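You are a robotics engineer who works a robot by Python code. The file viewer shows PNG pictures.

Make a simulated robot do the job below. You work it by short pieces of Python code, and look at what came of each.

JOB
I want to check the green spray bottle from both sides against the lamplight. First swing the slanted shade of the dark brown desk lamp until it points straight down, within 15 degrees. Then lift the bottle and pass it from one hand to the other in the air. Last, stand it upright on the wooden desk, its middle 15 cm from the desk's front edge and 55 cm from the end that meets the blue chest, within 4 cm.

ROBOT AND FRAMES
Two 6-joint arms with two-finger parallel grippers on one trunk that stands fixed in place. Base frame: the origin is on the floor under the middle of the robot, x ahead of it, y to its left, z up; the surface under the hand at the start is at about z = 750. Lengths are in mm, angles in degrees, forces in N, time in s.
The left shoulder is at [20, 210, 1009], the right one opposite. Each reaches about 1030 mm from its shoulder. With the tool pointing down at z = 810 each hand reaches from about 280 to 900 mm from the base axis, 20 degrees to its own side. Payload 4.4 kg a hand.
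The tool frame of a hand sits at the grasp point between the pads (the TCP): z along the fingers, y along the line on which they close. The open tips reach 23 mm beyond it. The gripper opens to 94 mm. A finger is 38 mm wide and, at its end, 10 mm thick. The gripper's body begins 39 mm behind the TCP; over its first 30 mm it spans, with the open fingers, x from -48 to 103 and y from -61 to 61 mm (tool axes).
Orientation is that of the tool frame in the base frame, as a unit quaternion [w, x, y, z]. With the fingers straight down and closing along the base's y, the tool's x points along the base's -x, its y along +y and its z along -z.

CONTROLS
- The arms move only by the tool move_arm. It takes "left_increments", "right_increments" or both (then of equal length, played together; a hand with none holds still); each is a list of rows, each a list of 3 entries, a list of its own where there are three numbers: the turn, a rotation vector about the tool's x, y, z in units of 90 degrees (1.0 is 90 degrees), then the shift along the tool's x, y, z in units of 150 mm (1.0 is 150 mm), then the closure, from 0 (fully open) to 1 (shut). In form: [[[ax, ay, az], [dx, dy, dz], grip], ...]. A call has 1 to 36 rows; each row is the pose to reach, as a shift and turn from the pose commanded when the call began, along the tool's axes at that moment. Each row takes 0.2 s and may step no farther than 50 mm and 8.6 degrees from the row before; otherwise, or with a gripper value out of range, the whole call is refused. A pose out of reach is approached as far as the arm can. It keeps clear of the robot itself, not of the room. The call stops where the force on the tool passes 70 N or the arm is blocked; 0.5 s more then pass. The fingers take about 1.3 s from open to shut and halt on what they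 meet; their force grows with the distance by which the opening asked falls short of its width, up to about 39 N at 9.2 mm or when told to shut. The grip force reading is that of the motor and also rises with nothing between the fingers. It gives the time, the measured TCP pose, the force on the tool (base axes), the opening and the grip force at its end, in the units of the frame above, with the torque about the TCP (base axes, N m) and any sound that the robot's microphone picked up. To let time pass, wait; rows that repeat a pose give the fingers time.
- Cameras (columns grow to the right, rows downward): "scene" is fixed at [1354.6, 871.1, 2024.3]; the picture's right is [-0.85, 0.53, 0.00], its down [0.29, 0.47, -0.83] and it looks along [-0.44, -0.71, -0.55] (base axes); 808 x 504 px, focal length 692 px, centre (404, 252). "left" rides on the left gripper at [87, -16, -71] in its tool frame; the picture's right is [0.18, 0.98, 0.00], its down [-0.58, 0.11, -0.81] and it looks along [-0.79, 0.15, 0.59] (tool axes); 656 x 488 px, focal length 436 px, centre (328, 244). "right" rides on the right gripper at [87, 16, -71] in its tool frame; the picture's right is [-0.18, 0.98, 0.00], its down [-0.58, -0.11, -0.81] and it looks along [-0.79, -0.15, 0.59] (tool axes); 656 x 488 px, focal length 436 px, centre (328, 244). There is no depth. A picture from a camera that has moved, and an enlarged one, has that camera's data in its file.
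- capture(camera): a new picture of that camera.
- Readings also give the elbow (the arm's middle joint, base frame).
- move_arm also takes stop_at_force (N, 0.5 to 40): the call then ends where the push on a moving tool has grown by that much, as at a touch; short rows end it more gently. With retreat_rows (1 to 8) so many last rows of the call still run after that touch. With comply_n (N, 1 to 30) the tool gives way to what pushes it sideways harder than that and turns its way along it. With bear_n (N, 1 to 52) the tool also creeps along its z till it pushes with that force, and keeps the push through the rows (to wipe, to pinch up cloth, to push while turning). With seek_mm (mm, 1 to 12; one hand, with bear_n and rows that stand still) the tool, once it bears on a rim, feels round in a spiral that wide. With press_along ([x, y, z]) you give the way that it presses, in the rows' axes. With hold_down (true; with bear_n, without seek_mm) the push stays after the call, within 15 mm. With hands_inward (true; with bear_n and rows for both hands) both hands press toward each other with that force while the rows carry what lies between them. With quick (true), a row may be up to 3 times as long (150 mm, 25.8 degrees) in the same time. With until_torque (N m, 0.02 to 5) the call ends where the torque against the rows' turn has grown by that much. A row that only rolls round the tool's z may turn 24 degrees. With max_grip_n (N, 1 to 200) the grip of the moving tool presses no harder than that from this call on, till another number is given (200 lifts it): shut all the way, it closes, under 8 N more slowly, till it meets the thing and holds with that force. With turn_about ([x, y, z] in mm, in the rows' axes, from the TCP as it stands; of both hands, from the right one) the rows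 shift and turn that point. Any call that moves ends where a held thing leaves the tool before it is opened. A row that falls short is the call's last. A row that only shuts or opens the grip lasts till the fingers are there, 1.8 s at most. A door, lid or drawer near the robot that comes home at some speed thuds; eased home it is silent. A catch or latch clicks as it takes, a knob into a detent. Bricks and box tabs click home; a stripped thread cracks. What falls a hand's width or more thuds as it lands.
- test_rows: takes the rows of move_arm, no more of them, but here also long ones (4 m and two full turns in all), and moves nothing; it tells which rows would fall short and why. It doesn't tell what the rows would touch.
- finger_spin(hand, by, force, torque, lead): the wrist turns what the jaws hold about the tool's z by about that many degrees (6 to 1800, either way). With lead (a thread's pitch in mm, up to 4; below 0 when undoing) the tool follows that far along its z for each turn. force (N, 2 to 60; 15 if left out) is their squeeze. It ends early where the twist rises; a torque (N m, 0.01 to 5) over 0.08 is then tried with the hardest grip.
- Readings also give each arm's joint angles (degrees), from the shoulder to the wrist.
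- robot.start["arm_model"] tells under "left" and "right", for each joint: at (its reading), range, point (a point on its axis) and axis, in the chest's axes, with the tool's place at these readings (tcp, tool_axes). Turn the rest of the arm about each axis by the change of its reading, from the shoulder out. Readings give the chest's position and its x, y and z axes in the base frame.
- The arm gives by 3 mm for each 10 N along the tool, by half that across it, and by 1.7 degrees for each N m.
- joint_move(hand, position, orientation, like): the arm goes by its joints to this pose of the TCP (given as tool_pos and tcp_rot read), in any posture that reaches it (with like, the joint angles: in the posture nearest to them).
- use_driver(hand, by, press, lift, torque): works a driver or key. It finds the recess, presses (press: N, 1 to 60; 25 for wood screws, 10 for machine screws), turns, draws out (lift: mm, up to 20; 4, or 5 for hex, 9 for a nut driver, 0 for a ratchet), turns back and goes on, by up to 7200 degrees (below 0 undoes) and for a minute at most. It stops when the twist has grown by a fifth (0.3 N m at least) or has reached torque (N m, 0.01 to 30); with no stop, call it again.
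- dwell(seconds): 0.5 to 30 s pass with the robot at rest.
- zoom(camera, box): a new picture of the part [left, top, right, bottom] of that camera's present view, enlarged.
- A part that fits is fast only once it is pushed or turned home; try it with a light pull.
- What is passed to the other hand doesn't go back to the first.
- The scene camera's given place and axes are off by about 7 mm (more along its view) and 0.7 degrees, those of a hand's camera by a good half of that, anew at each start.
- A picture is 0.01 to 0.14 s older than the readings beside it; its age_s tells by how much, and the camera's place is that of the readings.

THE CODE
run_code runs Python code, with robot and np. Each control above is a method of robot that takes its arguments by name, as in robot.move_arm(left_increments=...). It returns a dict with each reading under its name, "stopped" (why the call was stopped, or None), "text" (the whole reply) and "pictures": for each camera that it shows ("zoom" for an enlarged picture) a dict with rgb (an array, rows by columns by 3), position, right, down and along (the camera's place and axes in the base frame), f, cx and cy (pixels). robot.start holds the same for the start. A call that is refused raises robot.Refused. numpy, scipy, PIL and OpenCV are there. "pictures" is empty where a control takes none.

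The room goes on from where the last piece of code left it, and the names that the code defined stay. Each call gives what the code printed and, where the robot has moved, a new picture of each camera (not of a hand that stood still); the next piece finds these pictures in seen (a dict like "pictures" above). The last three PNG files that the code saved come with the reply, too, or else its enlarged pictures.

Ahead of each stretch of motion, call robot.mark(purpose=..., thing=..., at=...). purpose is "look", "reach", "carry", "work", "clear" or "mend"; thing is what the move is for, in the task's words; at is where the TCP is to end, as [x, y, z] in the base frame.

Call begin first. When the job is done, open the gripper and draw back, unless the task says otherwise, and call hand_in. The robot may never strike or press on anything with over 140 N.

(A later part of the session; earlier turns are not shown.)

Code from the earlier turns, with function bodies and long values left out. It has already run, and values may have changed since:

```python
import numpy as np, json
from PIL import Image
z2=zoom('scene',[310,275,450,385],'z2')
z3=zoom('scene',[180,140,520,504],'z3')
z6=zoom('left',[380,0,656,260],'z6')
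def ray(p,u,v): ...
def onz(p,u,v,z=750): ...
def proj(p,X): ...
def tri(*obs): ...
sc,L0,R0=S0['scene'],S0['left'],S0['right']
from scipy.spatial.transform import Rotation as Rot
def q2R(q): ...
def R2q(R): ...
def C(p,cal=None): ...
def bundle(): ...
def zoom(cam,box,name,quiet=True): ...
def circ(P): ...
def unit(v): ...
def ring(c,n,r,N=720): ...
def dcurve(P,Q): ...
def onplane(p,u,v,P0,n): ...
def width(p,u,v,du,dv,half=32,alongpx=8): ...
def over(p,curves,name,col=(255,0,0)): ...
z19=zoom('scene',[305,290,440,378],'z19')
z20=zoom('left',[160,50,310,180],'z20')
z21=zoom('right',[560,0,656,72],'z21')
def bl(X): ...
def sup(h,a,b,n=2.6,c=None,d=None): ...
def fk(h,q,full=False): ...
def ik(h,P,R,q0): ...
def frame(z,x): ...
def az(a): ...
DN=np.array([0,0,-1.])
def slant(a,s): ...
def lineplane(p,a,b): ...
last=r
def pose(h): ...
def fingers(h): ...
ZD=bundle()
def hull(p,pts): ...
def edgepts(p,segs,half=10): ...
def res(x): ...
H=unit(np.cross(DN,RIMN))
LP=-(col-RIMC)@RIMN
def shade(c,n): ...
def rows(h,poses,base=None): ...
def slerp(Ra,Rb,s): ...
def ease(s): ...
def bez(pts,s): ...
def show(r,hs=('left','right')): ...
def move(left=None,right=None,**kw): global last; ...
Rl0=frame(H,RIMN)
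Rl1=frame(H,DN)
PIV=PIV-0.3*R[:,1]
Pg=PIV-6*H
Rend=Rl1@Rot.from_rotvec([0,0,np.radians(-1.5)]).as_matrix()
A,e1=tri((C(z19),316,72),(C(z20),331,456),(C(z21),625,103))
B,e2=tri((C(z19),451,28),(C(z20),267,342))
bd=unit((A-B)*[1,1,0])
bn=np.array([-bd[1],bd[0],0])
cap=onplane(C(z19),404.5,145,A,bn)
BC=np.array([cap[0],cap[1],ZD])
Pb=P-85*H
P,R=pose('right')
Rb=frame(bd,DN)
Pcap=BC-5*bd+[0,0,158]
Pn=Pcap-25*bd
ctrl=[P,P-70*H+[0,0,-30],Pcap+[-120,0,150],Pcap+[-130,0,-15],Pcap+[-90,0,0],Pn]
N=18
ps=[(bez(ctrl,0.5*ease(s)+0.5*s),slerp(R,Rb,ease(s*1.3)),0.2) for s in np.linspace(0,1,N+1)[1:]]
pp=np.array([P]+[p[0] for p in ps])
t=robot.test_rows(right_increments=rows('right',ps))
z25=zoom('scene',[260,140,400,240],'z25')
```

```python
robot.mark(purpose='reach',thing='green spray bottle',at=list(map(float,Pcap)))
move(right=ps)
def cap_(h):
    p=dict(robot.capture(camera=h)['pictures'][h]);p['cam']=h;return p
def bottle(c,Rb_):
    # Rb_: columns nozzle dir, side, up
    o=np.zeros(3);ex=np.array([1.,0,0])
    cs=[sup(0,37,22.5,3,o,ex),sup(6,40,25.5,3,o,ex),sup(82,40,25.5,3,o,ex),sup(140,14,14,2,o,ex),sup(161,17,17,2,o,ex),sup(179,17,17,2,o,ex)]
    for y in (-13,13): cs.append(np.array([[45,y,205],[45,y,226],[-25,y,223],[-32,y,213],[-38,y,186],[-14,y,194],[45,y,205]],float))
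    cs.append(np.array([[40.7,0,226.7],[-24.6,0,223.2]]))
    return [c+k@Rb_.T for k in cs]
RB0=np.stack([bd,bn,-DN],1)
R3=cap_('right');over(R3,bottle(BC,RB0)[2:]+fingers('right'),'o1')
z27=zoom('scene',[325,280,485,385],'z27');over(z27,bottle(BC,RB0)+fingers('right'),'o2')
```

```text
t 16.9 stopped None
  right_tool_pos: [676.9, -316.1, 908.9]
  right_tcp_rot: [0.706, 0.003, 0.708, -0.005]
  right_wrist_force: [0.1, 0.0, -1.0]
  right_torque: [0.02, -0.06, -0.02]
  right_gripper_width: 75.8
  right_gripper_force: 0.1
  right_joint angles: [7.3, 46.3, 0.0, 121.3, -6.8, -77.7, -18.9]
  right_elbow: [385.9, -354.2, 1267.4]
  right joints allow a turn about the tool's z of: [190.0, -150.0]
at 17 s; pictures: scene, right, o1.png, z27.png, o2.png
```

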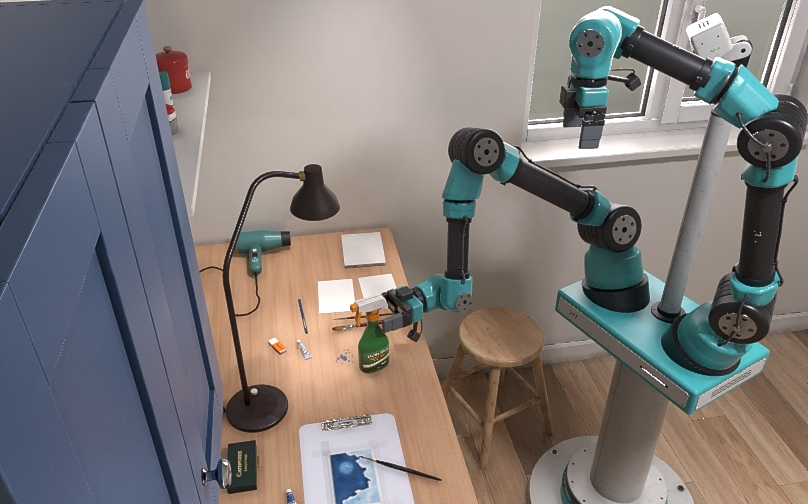

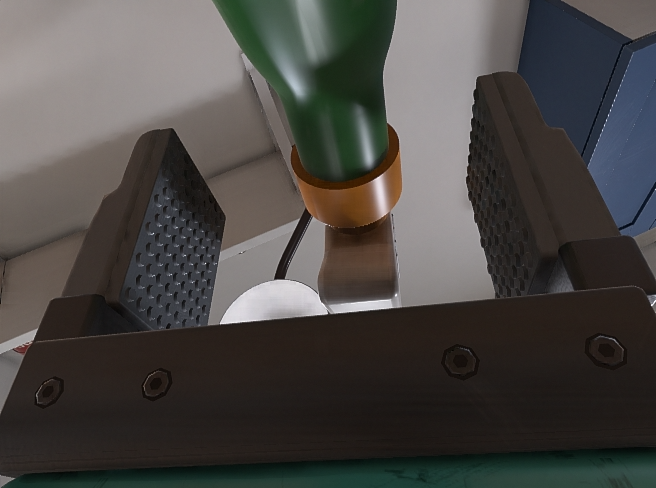

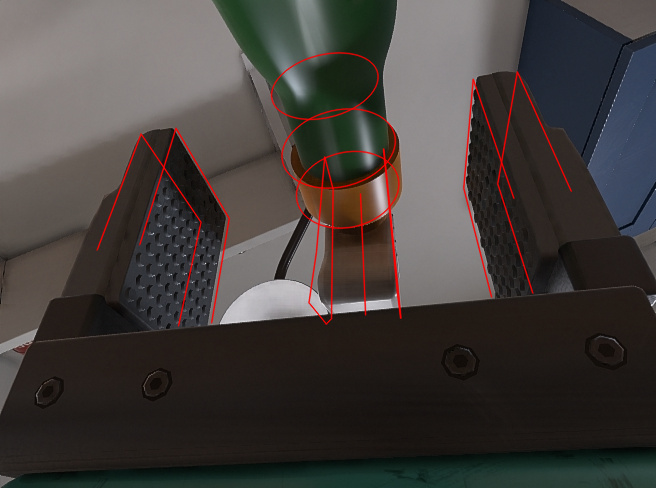

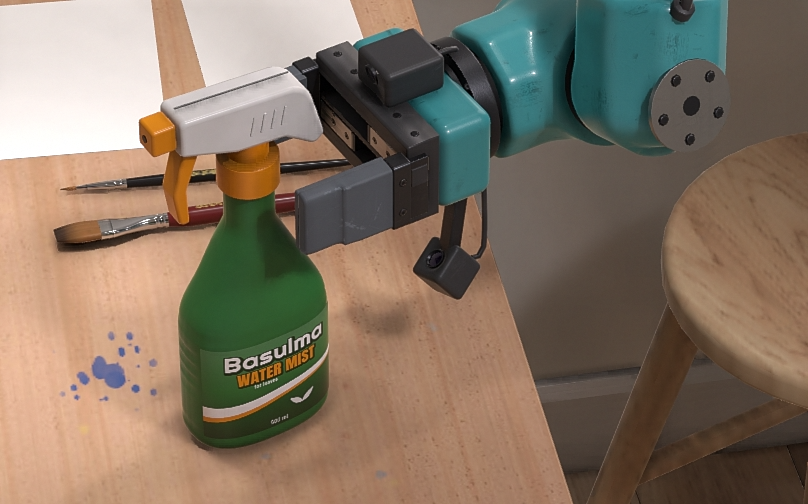

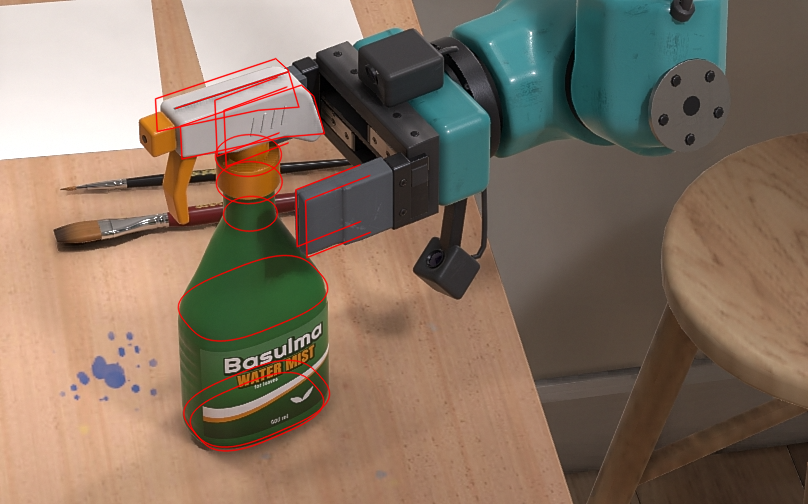

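```python
BC=BC+[0,0.5,0]
Pcap=BC-5*bd+[0,0,160]
P,R=pose('right')
ps=[(P+(Pcap-P)*s,slerp(R,Rb,s),g) for s,g in ((0.3,.25),(0.75,.35),(1,.45),(1,.7),(1,1),(1,1))]
move(right=ps,max_grip_n=35)
R4=cap_('right');over(R4,bottle(BC,RB0)[2:]+fingers('right'),'o1')
z27=zoom('scene',[305,280,465,385],'z27');over(z27,bottle(BC,RB0)+fingers('right'),'o2')
P,R=pose('right');GB=(R.T@(BC-P),R.T@RB0);print(GB)
```

```text
t 19.1 stopped None
  right_tool_pos: [703.5, -314.0, 908.1]
  right_tcp_rot: [0.707, -0.002, 0.707, 0.002]
  right_wrist_force: [0.5, 0.2, 0.1]
  right_mean force: [-0.4, 0.45, 0.24]
  right_torque: [-0.04, -0.01, -0.03]
  right_gripper_width: 32.4
  right_gripper_force: 34.3
  right_joint angles: [7.1, 47.6, 0.0, 117.2, -7.7, -74.8, -18.1]
  right_elbow: [389.4, -349.4, 1262.7]
  right joints allow a turn about the tool's z of: [190.0, -150.0]
(array([158.85,  -0.16,   3.91]), array([[ 0.  ,  0.  , -1.  ],
       [-0.01,  1.  ,  0.  ],
       [ 1.  ,  0.01,  0.  ]]))
at 19 s; pictures: scene, right, o1.png, z27.png, o2.png
```

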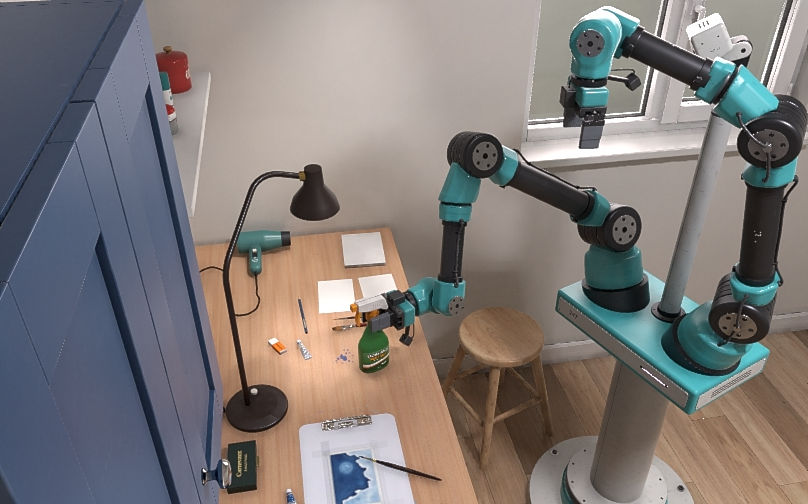

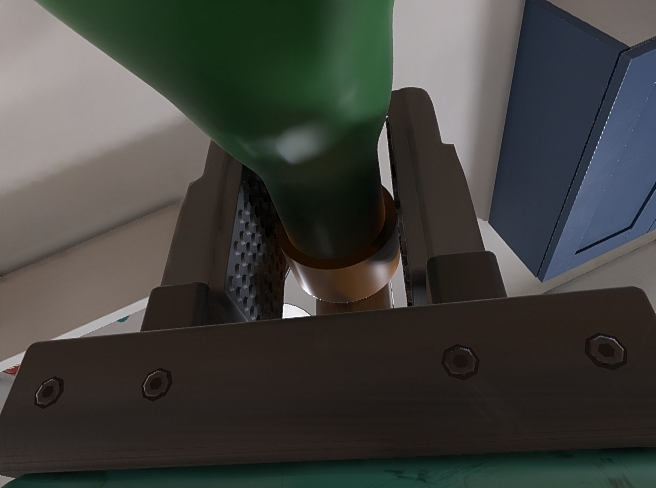

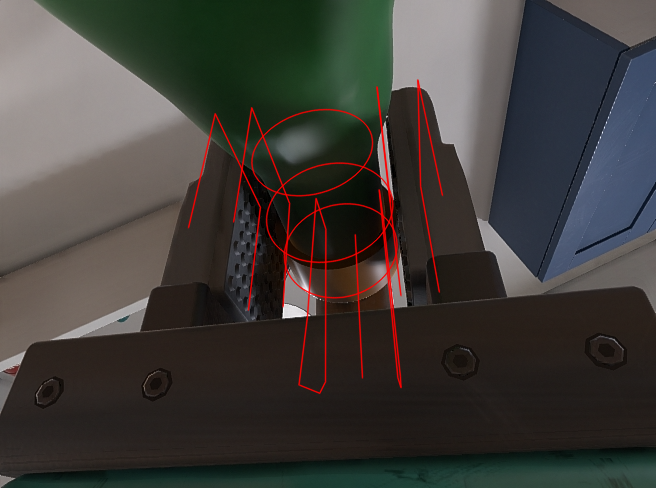

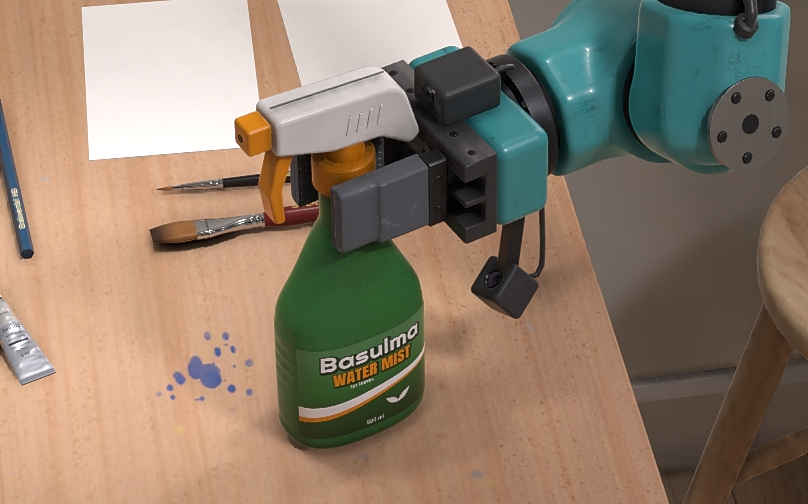

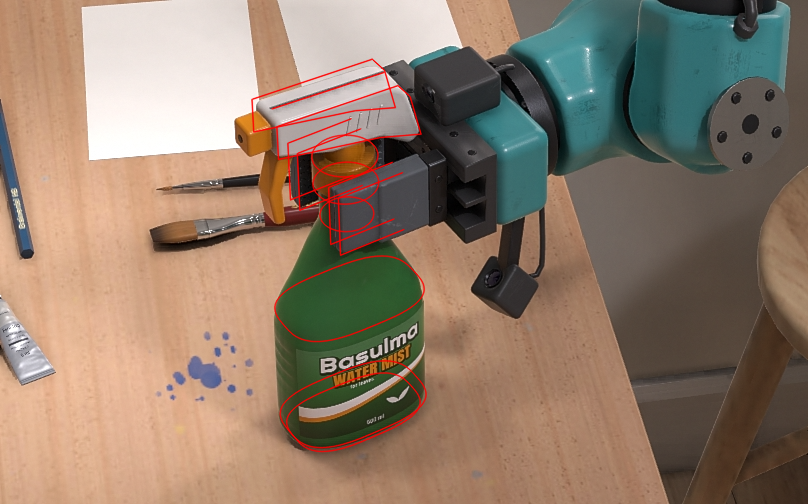

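```python
YAW=75;SL=22
def Rbot(a): return np.stack([az(a),az(a+90),-DN],1)
BH=np.array([680,-215,ZD+120]);RBH=Rbot(YAW)
RRH=RBH@GB[1].T;PRH=BH-RRH@GB[0]
robot.mark(purpose='carry',thing='green spray bottle',at=list(map(float,PRH)))
P,R=pose('right')
move(right=[(P+[0,0,h],R,1) for h in (4,14,30,45)])
R5=cap_('right')
P,R=pose('right')
z27=zoom('scene',[295,260,475,385],'z27');over(z27,bottle(P+R@GB[0],R@GB[1]),'o2')
```

```text
t 20.3 stopped None
  right_tool_pos: [704.3, -315.9, 953.9]
  right_tcp_rot: [0.707, -0.001, 0.708, 0.001]
  right_wrist_force: [-1.4, -0.3, -5.9]
  right_torque: [0.02, 0.05, -0.03]
  right_gripper_width: 32.4
  right_gripper_force: 34.3
  right_joint angles: [5.5, 42.5, 0.0, 117.9, -6.2, -70.3, -18.0]
  right_elbow: [363.1, -351.0, 1294.4]
  right joints allow a turn about the tool's z of: [190.0, -150.0]
at 20 s; pictures: scene, right, z27.png, o2.png
```

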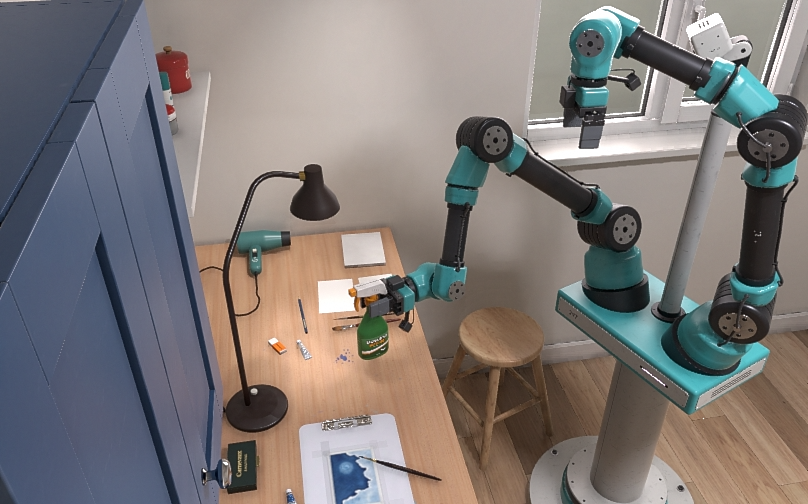

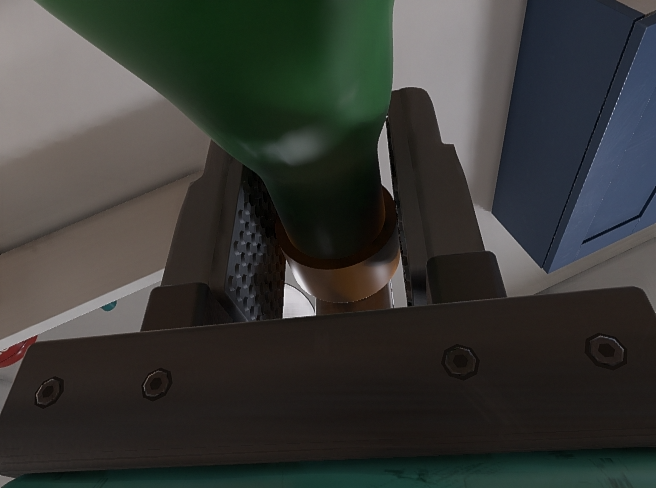

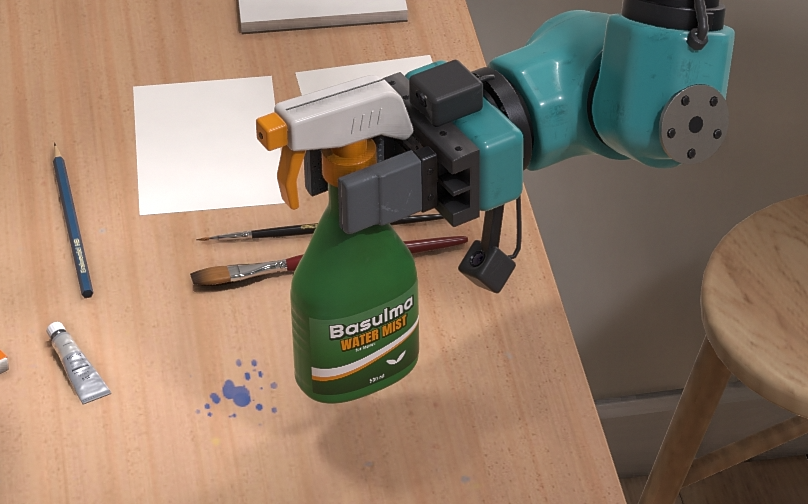

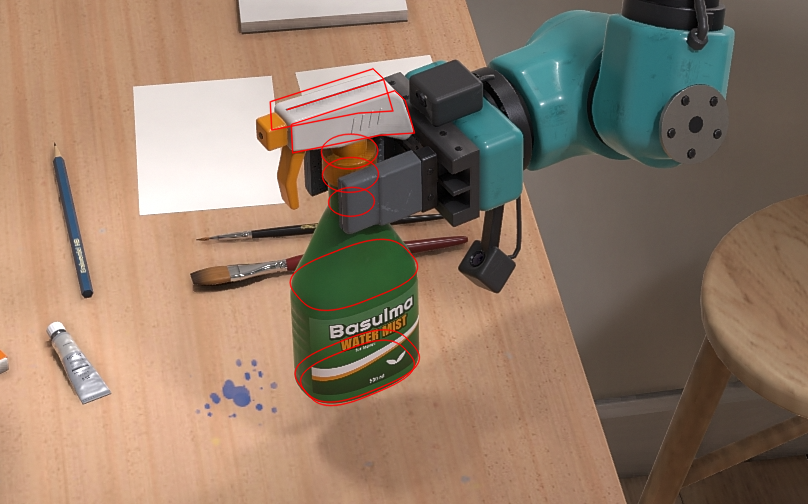

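```python
def headgrip(c,Rb_):
    s=np.radians(SL)
    Rg=frame(-Rb_[:,2]*np.cos(s)-Rb_[:,0]*np.sin(s),Rb_[:,0])
    return c+Rb_@[3,0,221],Rg
PLg,RLg=headgrip(BH,RBH);PLp=PLg-60*RLg[:,2]
Pr,Rr=pose('right');Pl,Rl=pose('left')
N=18;ss=np.linspace(0,1,N+1)[1:]
psR=[(bez([Pr,Pr+[0,10,55],PRH],ease(s*1.1)),slerp(Rr,RRH,ease(s*1.1)),1) for s in ss]
psL=[(bez([Pl,PLp-130*RLg[:,2]+[-30,0,0],PLp],ease(s)),slerp(Rl,RLg,ease(s*1.05)),0.3*ease(s)) for s in ss]
def segd(a,b,c,d):
    u=np.linspace(0,1,30)[:,None];return np.linalg.norm((a+(b-a)*u)[:,None]-(c+(d-c)*u)[None],axis=2).min()
def sim(psL,psR):
    ql=last['left_joint angles'];qr=last['right_joint angles']
    for i in range(len(psL or psR)):
        el=er=0
        if psL: ql,el=ik('left',*psL[i][:2],ql)
        if psR: qr,er=ik('right',*psR[i][:2],qr)
        a=fk('left',ql,True);b=fk('right',qr,True)
        la=[a[2][1],a[2][3],a[2][4],a[2][5],a[2][6]];lb=[b[2][1],b[2][3],b[2][4],b[2][5],b[2][6]]
        dd=min(segd(la[i],la[i+1],lb[j],lb[j+1]) for i in range(4) for j in range(4))
        sh=[min(segd(l[i],l[i+1],PIV,PIV+85*DN) for i in range(4)) for l in (la,lb)]
        print(np.round(ql),el,np.round(qr),er,'arm-arm %.0f shade %.0f %.0f'%(dd,*sh))
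sim(psL,psR)
print(robot.test_rows(left_increments=rows('left',psL),right_increments=rows('right',psR))['text'])
```

```text
[-59.  20.   0.  70. -10. 107.  31.] 0.0 [  6.  42.   0. 118.  -7. -70. -18.] 0.0 arm-arm 393 shade 621 325
[-58.  21.   0.  70. -11. 105.  28.] 0.0 [  6.  42.   0. 118. -10. -69. -17.] 0.0 arm-arm 387 shade 605 321
[-56.  23.   0.  69. -11. 103.  23.] 0.0 [  7.  41.   0. 119. -15. -68. -15.] 0.0 arm-arm 381 shade 581 315
[-54.  25.   0.  68. -11. 100.  17.] 0.0 [  8.  40.   0. 119. -21. -66. -12.] 0.0 arm-arm 376 shade 551 308
[-51.  28.   0.  67. -11.  96.   9.] 0.0 [ 10.  39.   0. 119. -28. -65.  -9.] 0.0 arm-arm 375 shade 517 300
[-49.  31.   0.  65. -10.  93.   1.] 0.0 [ 11.  38.   0. 119. -37. -64.  -5.] 0.0 arm-arm 378 shade 481 291
[-47.  35.   0.  62.  -9.  90.  -7.] 0.0 [ 13.  38.   0. 119. -46. -63.  -0.] 0.0 arm-arm 381 shade 446 282
[-45.  39.   0.  59.  -8.  88. -16.] 0.0 [ 14.  37.   0. 118. -56. -63.   5.] 0.0 arm-arm 383 shade 413 273
[-43.  42.   0.  56.  -6.  87. -25.] 0.0 [ 15.  37.   0. 116. -66. -63.  10.] 0.0 arm-arm 385 shade 384 265
[-41.  46.   0.  52.  -4.  86. -33.] 0.0 [ 16.  38.   0. 114. -74. -65.  15.] 0.0 arm-arm 386 shade 358 257
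[-40.  50.   0.  48.  -2.  85. -41.] 0.0 [ 17.  38.   0. 112. -82. -66.  19.] 0.0 arm-arm 381 shade 337 250
[-39.  53.   0.  45.  -1.  85. -48.] 0.0 [ 17.  39.   0. 110. -89. -68.  23.] 0.0 arm-arm 363 shade 321 245
[-38.  56.   0.  42.   1.  85. -55.] 0.0 [ 17.  40.   0. 108. -94. -71.  26.] 0.0 arm-arm 338 shade 309 241
[-37.  58.   0.  40.   2.  85. -60.] 0.0 [ 16.  40.   0. 107. -98. -72.  28.] 0.0 arm-arm 317 shade 301 236
[-37.  59.   0.  39.   3.  85. -64.] 0.0 [  16.   41.    0.  106. -100.  -74.   29.] 0.0 arm-arm 300 shade 295 232
[-37.  60.   0.  38.   4.  85. -67.] 0.0 [  16.   41.    0.  105. -101.  -74.   30.] 0.0 arm-arm 288 shade 290 230
[-37.  61.   0.  38.   4.  85. -68.] 0.0 [  16.   41.    0.  105. -102.  -74.   30.] 0.0 arm-arm 282 shade 288 230
[-37.  61.   0.  38.   4.  85. -68.] 0.0 [  16.   41.    0.  105. -102.  -74.   30.] 0.0 arm-arm 280 shade 287 230
every row is in reach
at 20 s; pictures: scene
```

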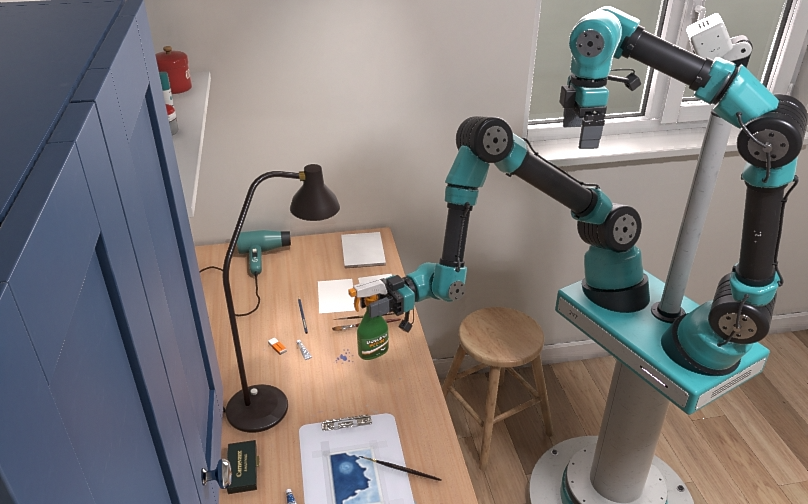

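```python
move(left=psL,right=psR)
P,R=pose('right');Bc,Br=P+R@GB[0],R@GB[1];print(Bc,Br)
L1=cap_('left');over(L1,bottle(Bc,Br)+fingers('left'),'o1')
u,v=proj(C(sc),Bc+[0,0,170])
z28=zoom('scene',[int(u-110),int(v-85),int(u+110),int(v+85)],'z28');over(z28,bottle(Bc,Br)+fingers('left'),'o2')
```

```text
t 24.4 stopped None
  left_tool_pos: [687.0, -189.7, 1145.9]
  left_tcp_rot: [0.115, 0.78, 0.597, -0.152]
  left_wrist_force: [0.2, -0.3, -0.2]
  left_torque: [0.01, -0.01, 0.01]
  left_gripper_width: 64.8
  left_gripper_force: 0.0
  left_joint angles: [-36.5, 60.7, 0.0, 38.7, 4.3, 84.5, -68.1]
  left_elbow: [364.6, 36.6, 1278.2]
  right_tool_pos: [678.9, -217.0, 1027.1]
  right_tcp_rot: [0.561, -0.431, 0.56, 0.431]
  right_wrist_force: [-0.5, 0.3, -5.5]
  right_torque: [-0.04, 0.0, 0.05]
  right_gripper_width: 32.4
  right_gripper_force: 34.9
  right_joint angles: [16.0, 41.1, 0.0, 105.4, -101.3, -74.3, 29.6]
  right_elbow: [345.1, -409.3, 1282.6]
  left joints allow a turn about the tool's z of: [100.0, -240.0]
  right joints allow a turn about the tool's z of: [140.0, -200.0]
[ 680.24 -213.13  868.26] [[ 0.26 -0.96 -0.  ]
 [ 0.96  0.26 -0.  ]
 [ 0.   -0.    1.  ]]
at 24 s; pictures: scene, right, left, o1.png, z28.png, o2.png
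```

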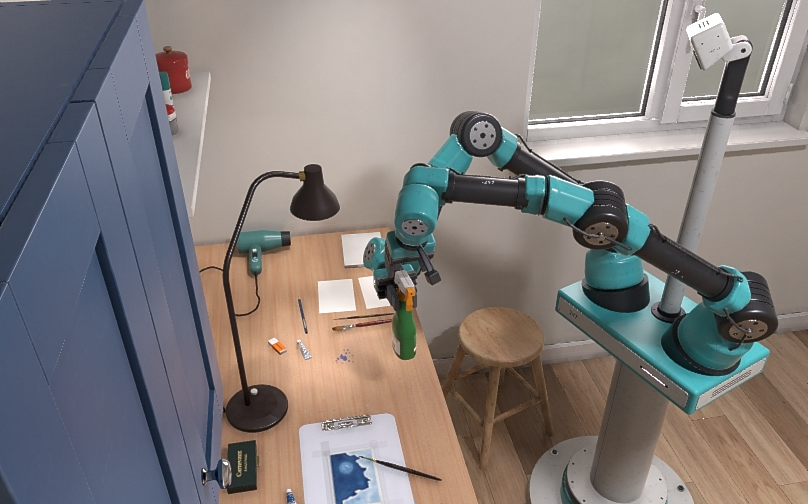

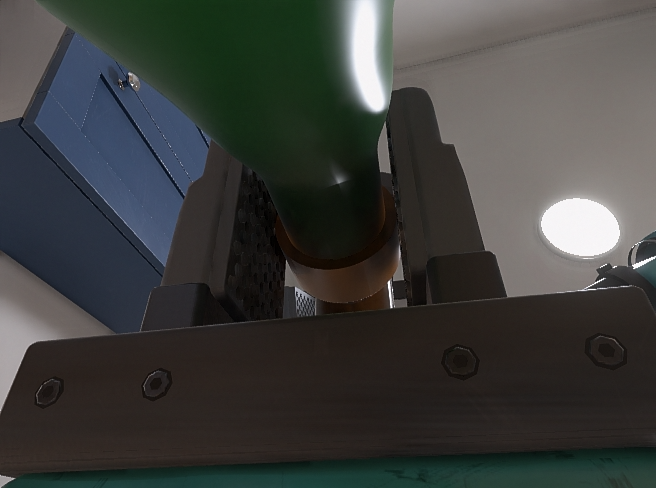

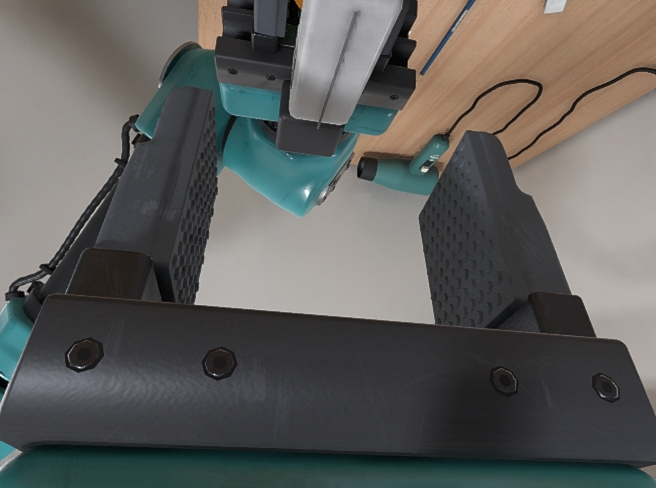

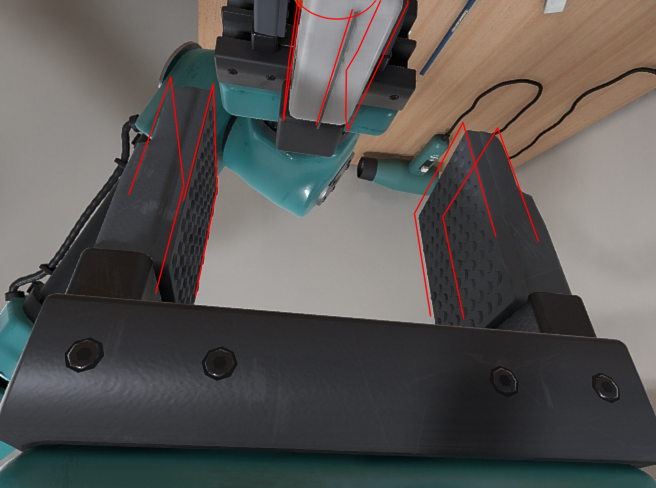

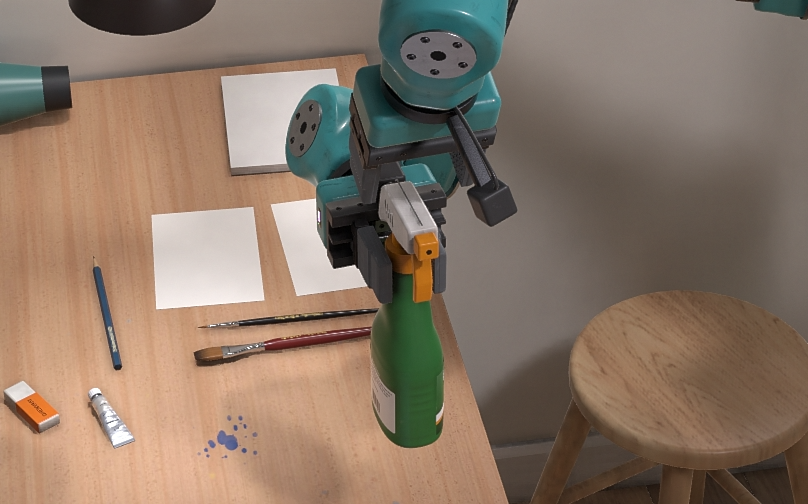

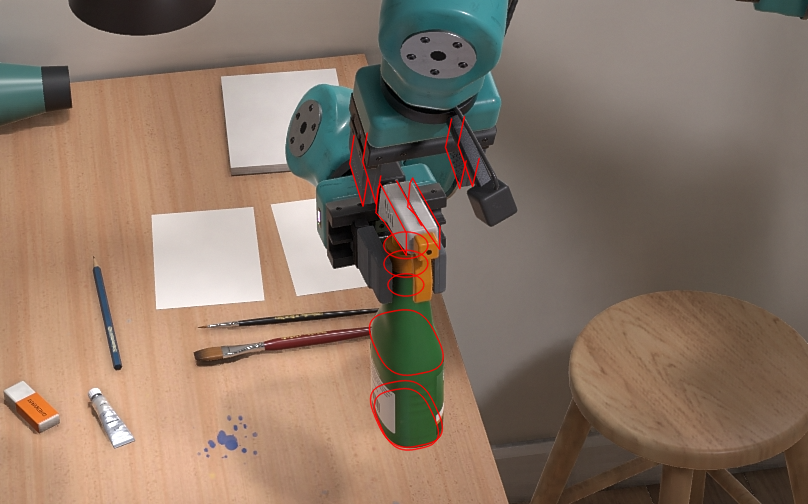

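```python
PLg,RLg=headgrip(Bc,Br);PLg=PLg+0.3*RLg[:,1]
P,R=pose('left')
ps=[(P+(PLg-P)*s,slerp(R,RLg,s),0.3+0.15*s) for s in (0.12,0.4,0.7,0.92,1)]
t=robot.test_rows(left_increments=rows('left',ps+[(PLg,RLg,0.72)]));print(t['text'])
if 'every row is in reach' in t['text']:
    robot.mark(purpose='reach',thing='green spray bottle',at=list(map(float,PLg)))
    move(left=ps)
    P,R=pose('left');print('err',R.T@(PLg-P),last['right_wrist_force'])
    L2=cap_('left');over(L2,bottle(Bc,Br)[-3:]+fingers('left'),'o1')
    z28=zoom('scene',[int(u-90),int(v-65),int(u+90),int(v+65)],'z28')
```

```text
every row is in reach
t 25.8 stopped None
  left_tool_pos: [680.2, -210.2, 1089.7]
  left_tcp_rot: [0.118, 0.78, 0.596, -0.15]
  left_wrist_force: [0.6, 0.5, 0.3]
  left_torque: [0.01, -0.03, 0.01]
  left_gripper_width: 52.8
  left_gripper_force: 0.0
  left_joint angles: [-36.7, 61.0, 0.0, 47.4, 4.4, 75.1, -68.8]
  left_elbow: [364.0, 34.6, 1275.7]
  left joints allow a turn about the tool's z of: [100.0, -240.0]
err [0.11 0.91 0.44] [0.4, 0.7, -4.7]
at 26 s; pictures: scene, left, o1.png, z28.png
```

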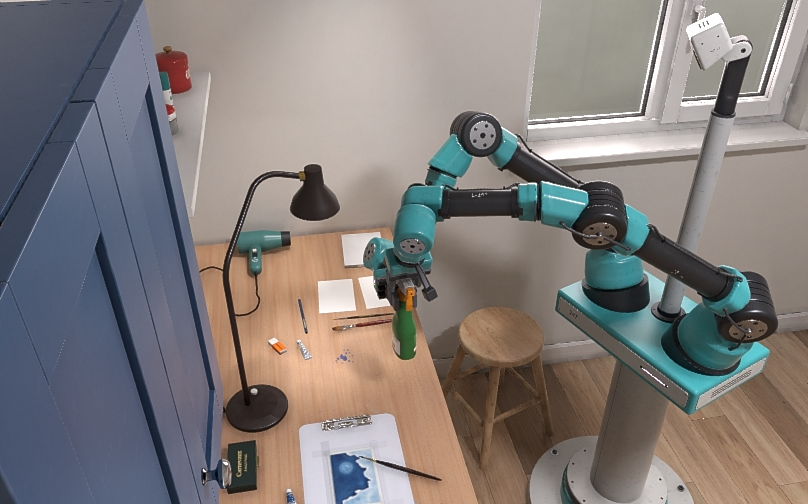

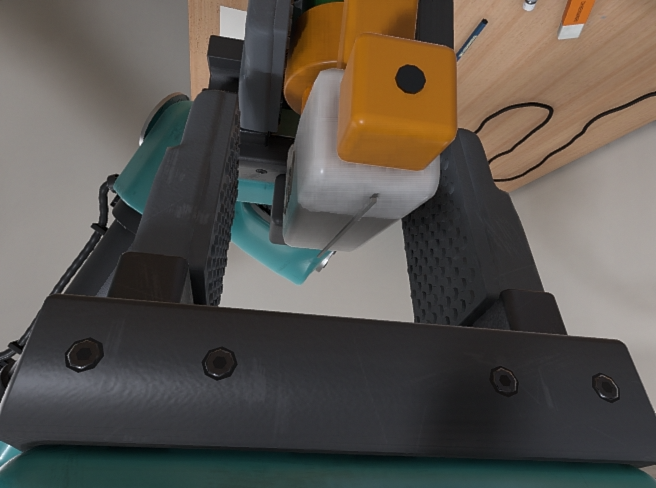

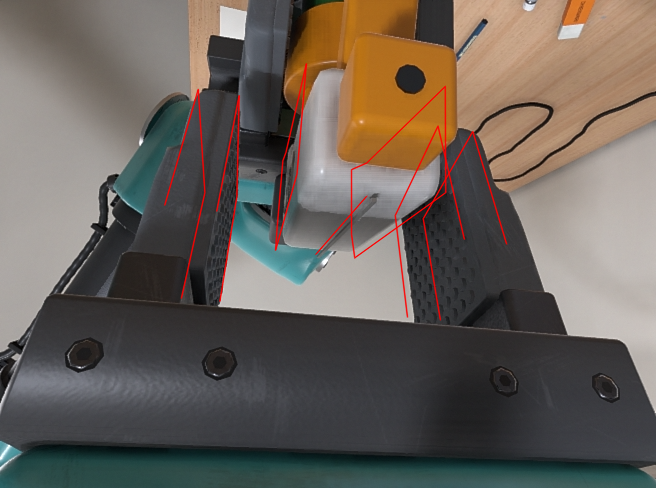

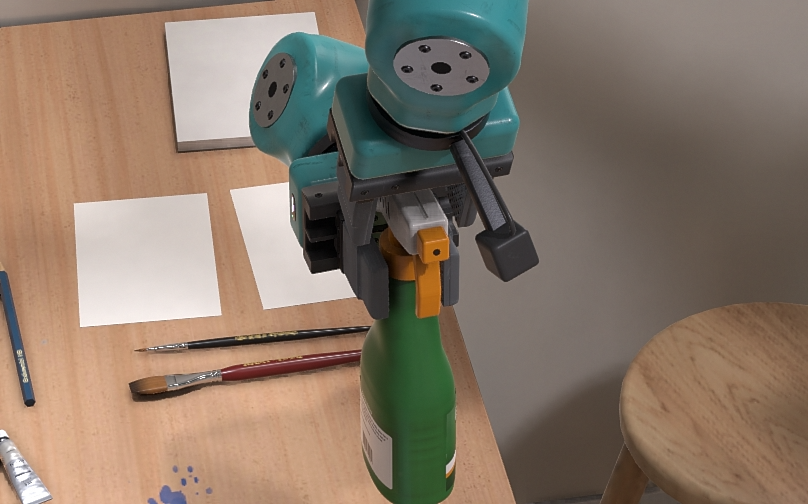

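```python
P,R=pose('left')
move(left=[(P+1.0*R[:,1]+0.4*R[:,2],R,g) for g in (0.6,1,1)],max_grip_n=35)
show(last,['right'])
P,R=pose('right');Bc,Br=P+R@GB[0],R@GB[1]
P,R=pose('left');GL=(R.T@(Bc-P),R.T@Br);print(GL)
L3=cap_('left')
```

```text
t 27.1 stopped None
  left_tool_pos: [682.0, -209.7, 1087.6]
  left_tcp_rot: [0.115, 0.78, 0.596, -0.151]
  left_wrist_force: [-1.4, 0.6, -0.3]
  left_mean force: [-2.01, 0.49, -0.21]
  left_torque: [0.01, 0.02, -0.1]
  left_gripper_width: 24.1
  left_gripper_force: 35.1
  left_joint angles: [-36.7, 61.4, 0.0, 46.7, 4.5, 75.7, -68.8]
  left_elbow: [365.1, 33.5, 1272.8]
  left joints allow a turn about the tool's z of: [100.0, -240.0]
t 27.1 stopped None
  right_tool_pos: [679.0, -217.0, 1027.1]
  right_tcp_rot: [0.562, -0.431, 0.558, 0.432]
  right_wrist_force: [0.7, -0.3, -5.0]
  right_mean force: [1.73, -0.01, -5.3]
  right_torque: [-0.01, 0.05, 0.05]
  right_gripper_width: 32.4
  right_gripper_force: 34.2
  right_joint angles: [16.0, 41.1, 0.0, 105.3, -101.3, -74.3, 29.7]
  right_elbow: [345.1, -409.3, 1282.6]
(array([ 78.91,  -0.35, 204.66]), array([[ 0.93, -0.  , -0.38],
       [-0.  , -1.  , -0.  ],
       [-0.38,  0.  , -0.93]]))
at 27 s; pictures: scene, right, left
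```

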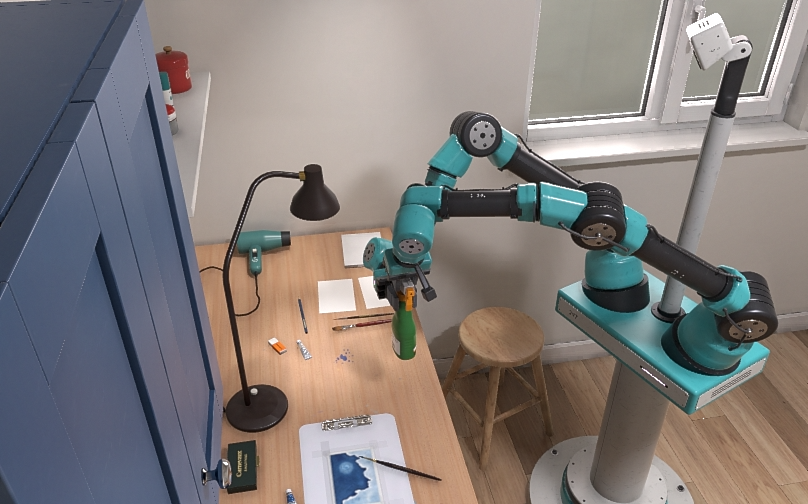

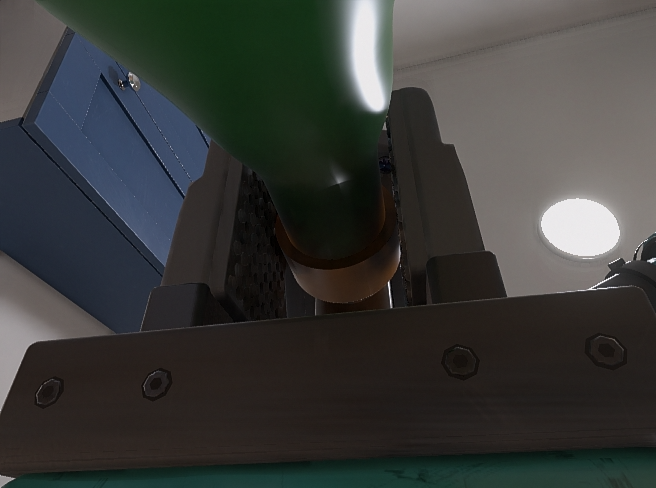

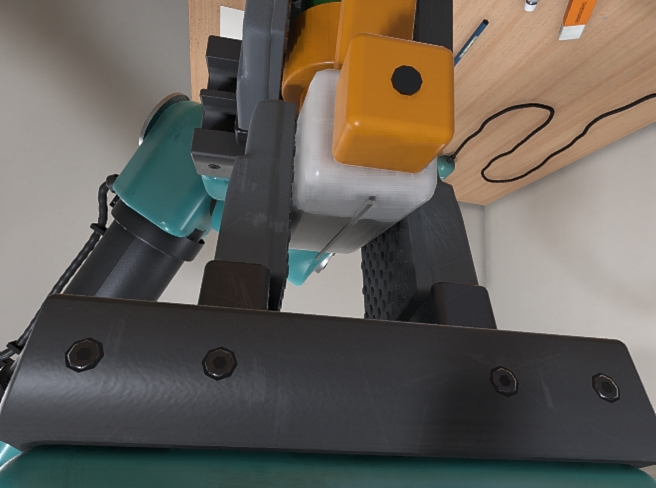

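```python
fp=np.array([onz(C(p),u_,v_,ZD) for p,u_,v_ in [(z6,489,52),(z6,200,19),(z6,20,0),(z3,458,122),(z2,520,0),(z2,677,504),(sc,478,504)]])
c0=fp.mean(0);EA=np.linalg.svd(fp-c0)[2][0];EA*=np.sign(EA[1]);EN=np.array([EA[1],-EA[0],0])
ep=np.array([onz(C(z6),u_,v_,ZD) for u_,v_ in [(489,52),(420,170),(355,288)]])
print('front resid',(fp-c0)@EN,'end',(ep-c0)@EA)
CORNER=c0+EA*((ep-c0)@EA).mean();TGT=CORNER-550*EA+150*EN;print('corner',CORNER,'target',TGT)
P,R=pose('right')
Pe=np.array([565,-465,1035.]);Re=frame(az(60),DN)
ps=[(P,R,0.3)]+[(bez([P,P-110*R[:,2],P-170*R[:,2],Pe],ease(s)),slerp(R,Re,ease((s-.3)/.7)),0.3*(1-ease(s*1.5))) for s in np.linspace(0,1,12)[1:]]
t=robot.test_rows(right_increments=rows('right',ps));print(t['text'])
if 'every row is in reach' in t['text']:
    robot.mark(purpose='clear',thing='green spray bottle',at=list(map(float,Pe)))
    move(right=ps);show(last,['left'])
    P,R=pose('left');Bc,Br=P+R@GL[0],R@GL[1];print(Bc,Br)
    L4=cap_('left');Image.fromarray(L4['rgb']).save('L4.png')
    z28=zoom('scene',[int(u-90),int(v-55),int(u+90),int(v+75)],'z28');over(z28,bottle(Bc,Br)[:6],'o2')
```

```text
front resid [ 0.41 -0.64  0.07  1.66 -2.36  0.71  0.15] end [503.84 500.15 500.25]
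corner [774.63 278.51 749.25] target [ 714.9  -288.44  749.25]
every row is in reach
t 30.4 stopped None
  right_tool_pos: [564.8, -465.7, 1037.0]
  right_tcp_rot: [0.61, -0.355, 0.613, 0.355]
  right_wrist_force: [0.0, 0.2, 0.4]
  right_torque: [-0.03, -0.01, 0.0]
  right_gripper_width: 93.8
  right_gripper_force: 0.2
  right_joint angles: [41.6, 30.2, 0.0, 110.0, -108.9, -82.8, 29.2]
  right_elbow: [223.2, -509.5, 1306.9]
  right joints allow a turn about the tool's z of: [140.0, -200.0]
t 30.4 stopped None
  left_tool_pos: [682.0, -210.4, 1086.2]
  left_tcp_rot: [0.116, 0.78, 0.596, -0.151]
  left_wrist_force: [0.7, -0.2, -0.7]
  left_torque: [0.03, 0.01, 0.03]
  left_gripper_width: 24.1
  left_gripper_force: 34.6
  left_joint angles: [-36.7, 61.4, 0.0, 46.9, 4.5, 75.4, -68.8]
  left_elbow: [366.4, 32.1, 1273.7]
[ 680.99 -213.58  866.88] [[ 0.26 -0.97 -0.  ]
 [ 0.97  0.26 -0.  ]
 [ 0.   -0.    1.  ]]
at 30 s; pictures: scene, right, L4.png, z28.png, o2.png
```

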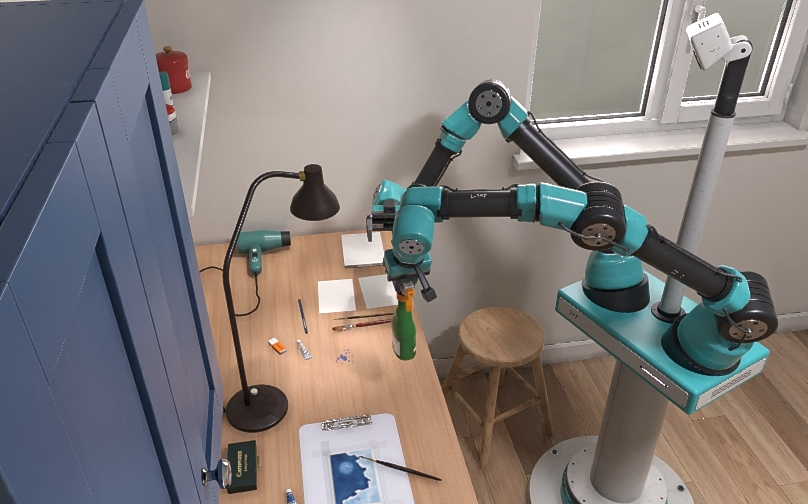

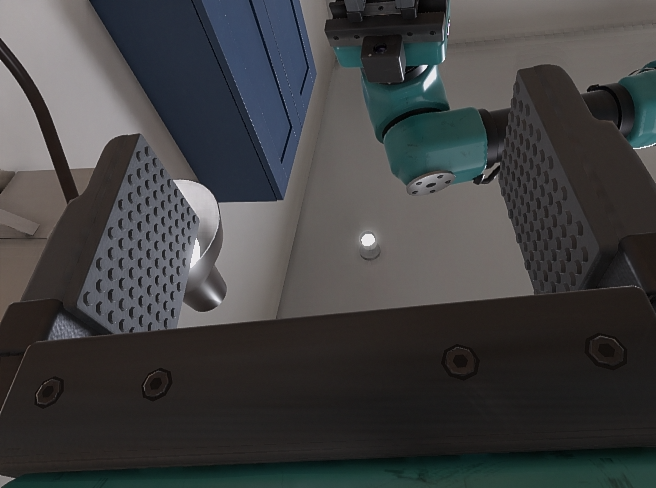

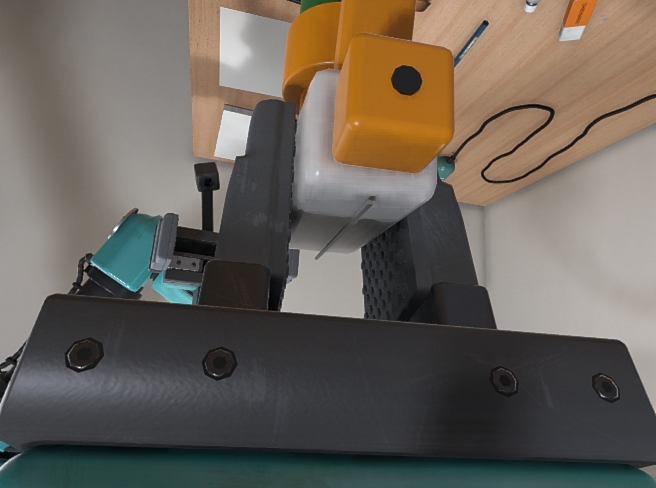

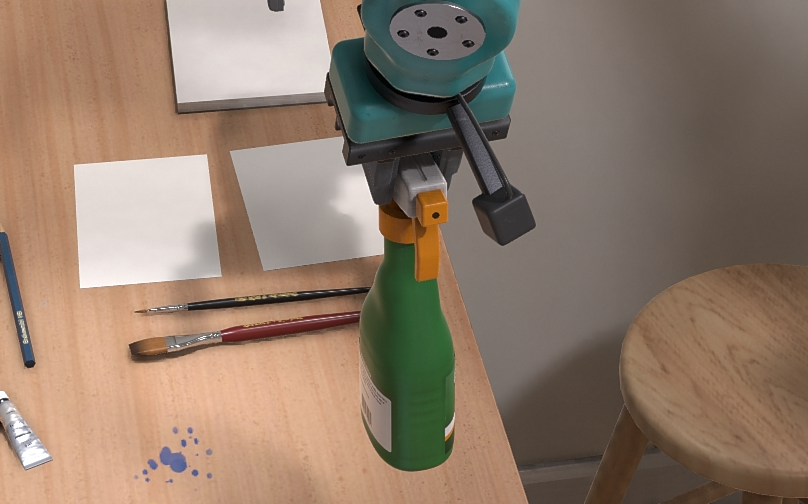

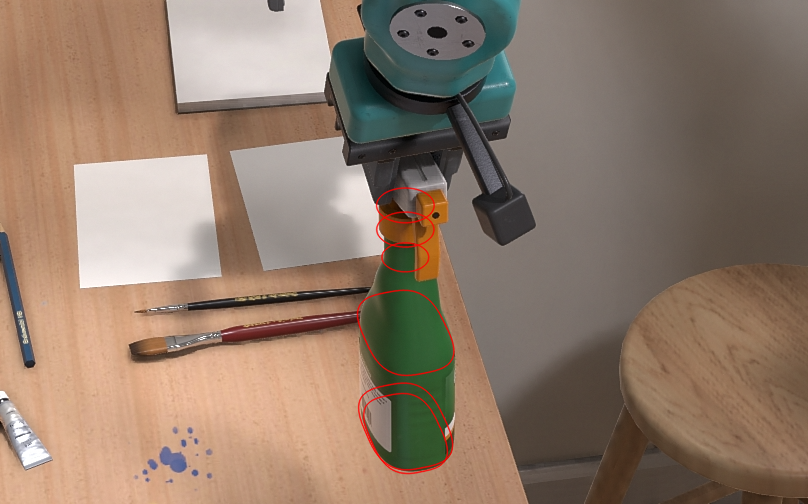

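```python
RBT=Rbot(125);RLT=RBT@GL[1].T;PLT=TGT-RLT@GL[0]
P,R=pose('left');Pa=PLT+[0,0,9]
ps=[(bez([P,np.r_[Pa[:2],P[2]-30],Pa],ease(s)),slerp(R,RLT,ease(s*1.15)),1) for s in np.linspace(0,1,13)[1:]]
sim(ps[3::4],None)
t=robot.test_rows(left_increments=rows('left',ps));print(t['text'])
if 'every row is in reach' in t['text']:
    robot.mark(purpose='carry',thing='green spray bottle',at=list(map(float,PLT)))
    move(left=ps)
    P,R=pose('left');Bc,Br=P+R@GL[0],R@GL[1];print(Bc,Br)
    z29=zoom('scene',[290,270,470,395],'z29');over(z29,bottle(Bc,Br)[:6],'o2')
```

```text
[-38.  65.   0.  44.   1.  69. -51.] 0.0 [  42.   30.    0.  110. -109.  -83.   29.] 0 arm-arm 379 shade 241 346
[-40.  68.   0.  48.  -8.  56. -20.] 0.0 [  42.   30.    0.  110. -109.  -83.   29.] 0 arm-arm 368 shade 220 346
[-40.  70.   0.  52. -12.  50. -11.] 0.0 [  42.   30.    0.  110. -109.  -83.   29.] 0 arm-arm 358 shade 229 346
every row is in reach
t 33.7 stopped None
  left_tool_pos: [711.3, -283.2, 979.2]
  left_tcp_rot: [0.17, 0.455, 0.87, -0.088]
  left_wrist_force: [0.0, -0.1, -0.1]
  left_torque: [-0.03, 0.0, -0.02]
  left_gripper_width: 24.1
  left_gripper_force: 35.3
  left_joint angles: [-40.0, 69.4, 0.0, 52.7, -12.1, 49.9, -10.2]
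  left_elbow: [366.6, -22.1, 1226.4]
  left joints allow a turn about the tool's z of: [160.0, -180.0]
[ 713.44 -286.28  759.89] [[-0.57 -0.82 -0.  ]
 [ 0.82 -0.57 -0.  ]
 [ 0.   -0.    1.  ]]
at 34 s; pictures: scene, left, z29.png, o2.png
```

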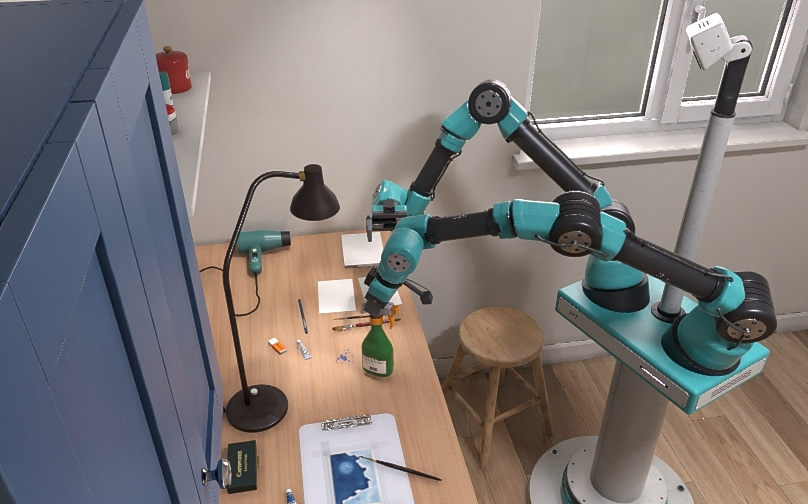

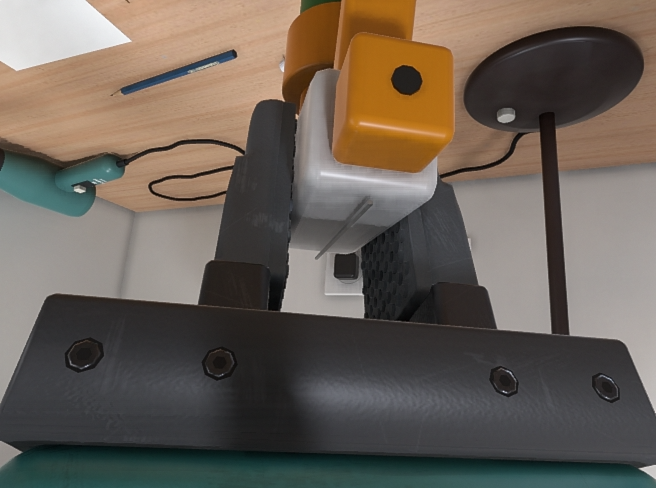

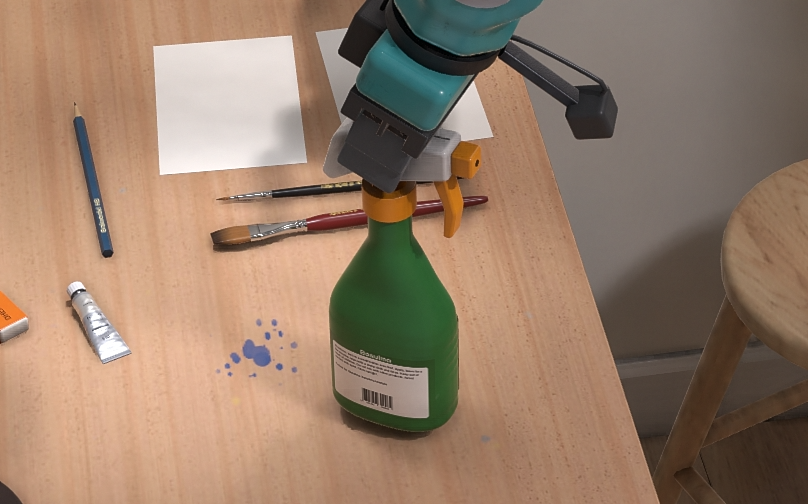

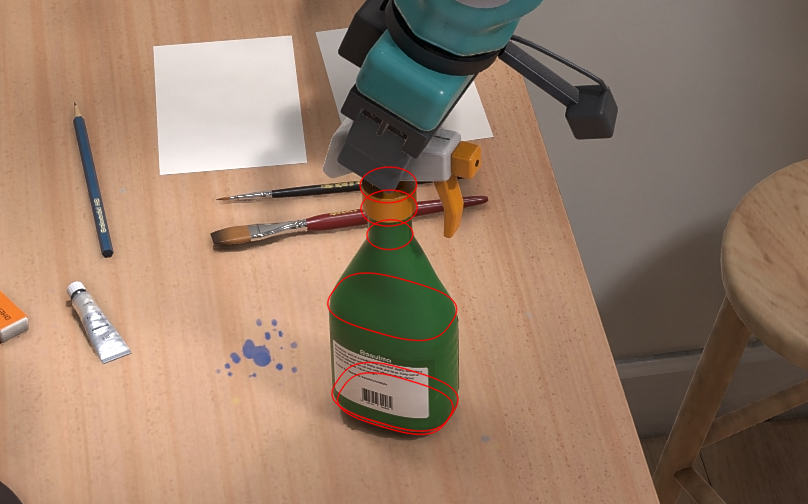

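```python
P,R=pose('left');Pd=PLT+[0,0,-2.5]
move(left=[(P+(Pd-P)*s,slerp(R,RLT,s),1) for s in (0.3,0.55,0.75,0.9,1)],stop_at_force=5)
P,R=pose('left');Bc,Br=P+R@GL[0],R@GL[1];print(Bc,Br)
z30=zoom('scene',[290,270,470,395],'z30')
```

```text
t 35.2 stopped None
  left_tool_pos: [715.2, -284.3, 969.5]
  left_tcp_rot: [0.17, 0.454, 0.87, -0.091]
  left_wrist_force: [-0.6, -0.3, 1.1]
  left_torque: [0.03, 0.01, -0.02]
  left_gripper_width: 24.1
  left_gripper_force: 35.6
  left_joint angles: [-39.7, 70.3, 0.0, 52.4, -11.9, 49.2, -10.5]
  left_elbow: [368.6, -22.5, 1220.2]
  left joints allow a turn about the tool's z of: [160.0, -180.0]
[ 716.7 -288.6  750.2] [[-0.57 -0.82  0.  ]
 [ 0.82 -0.57  0.  ]
 [-0.    0.    1.  ]]
at 35 s; pictures: scene, left, z30.png
```

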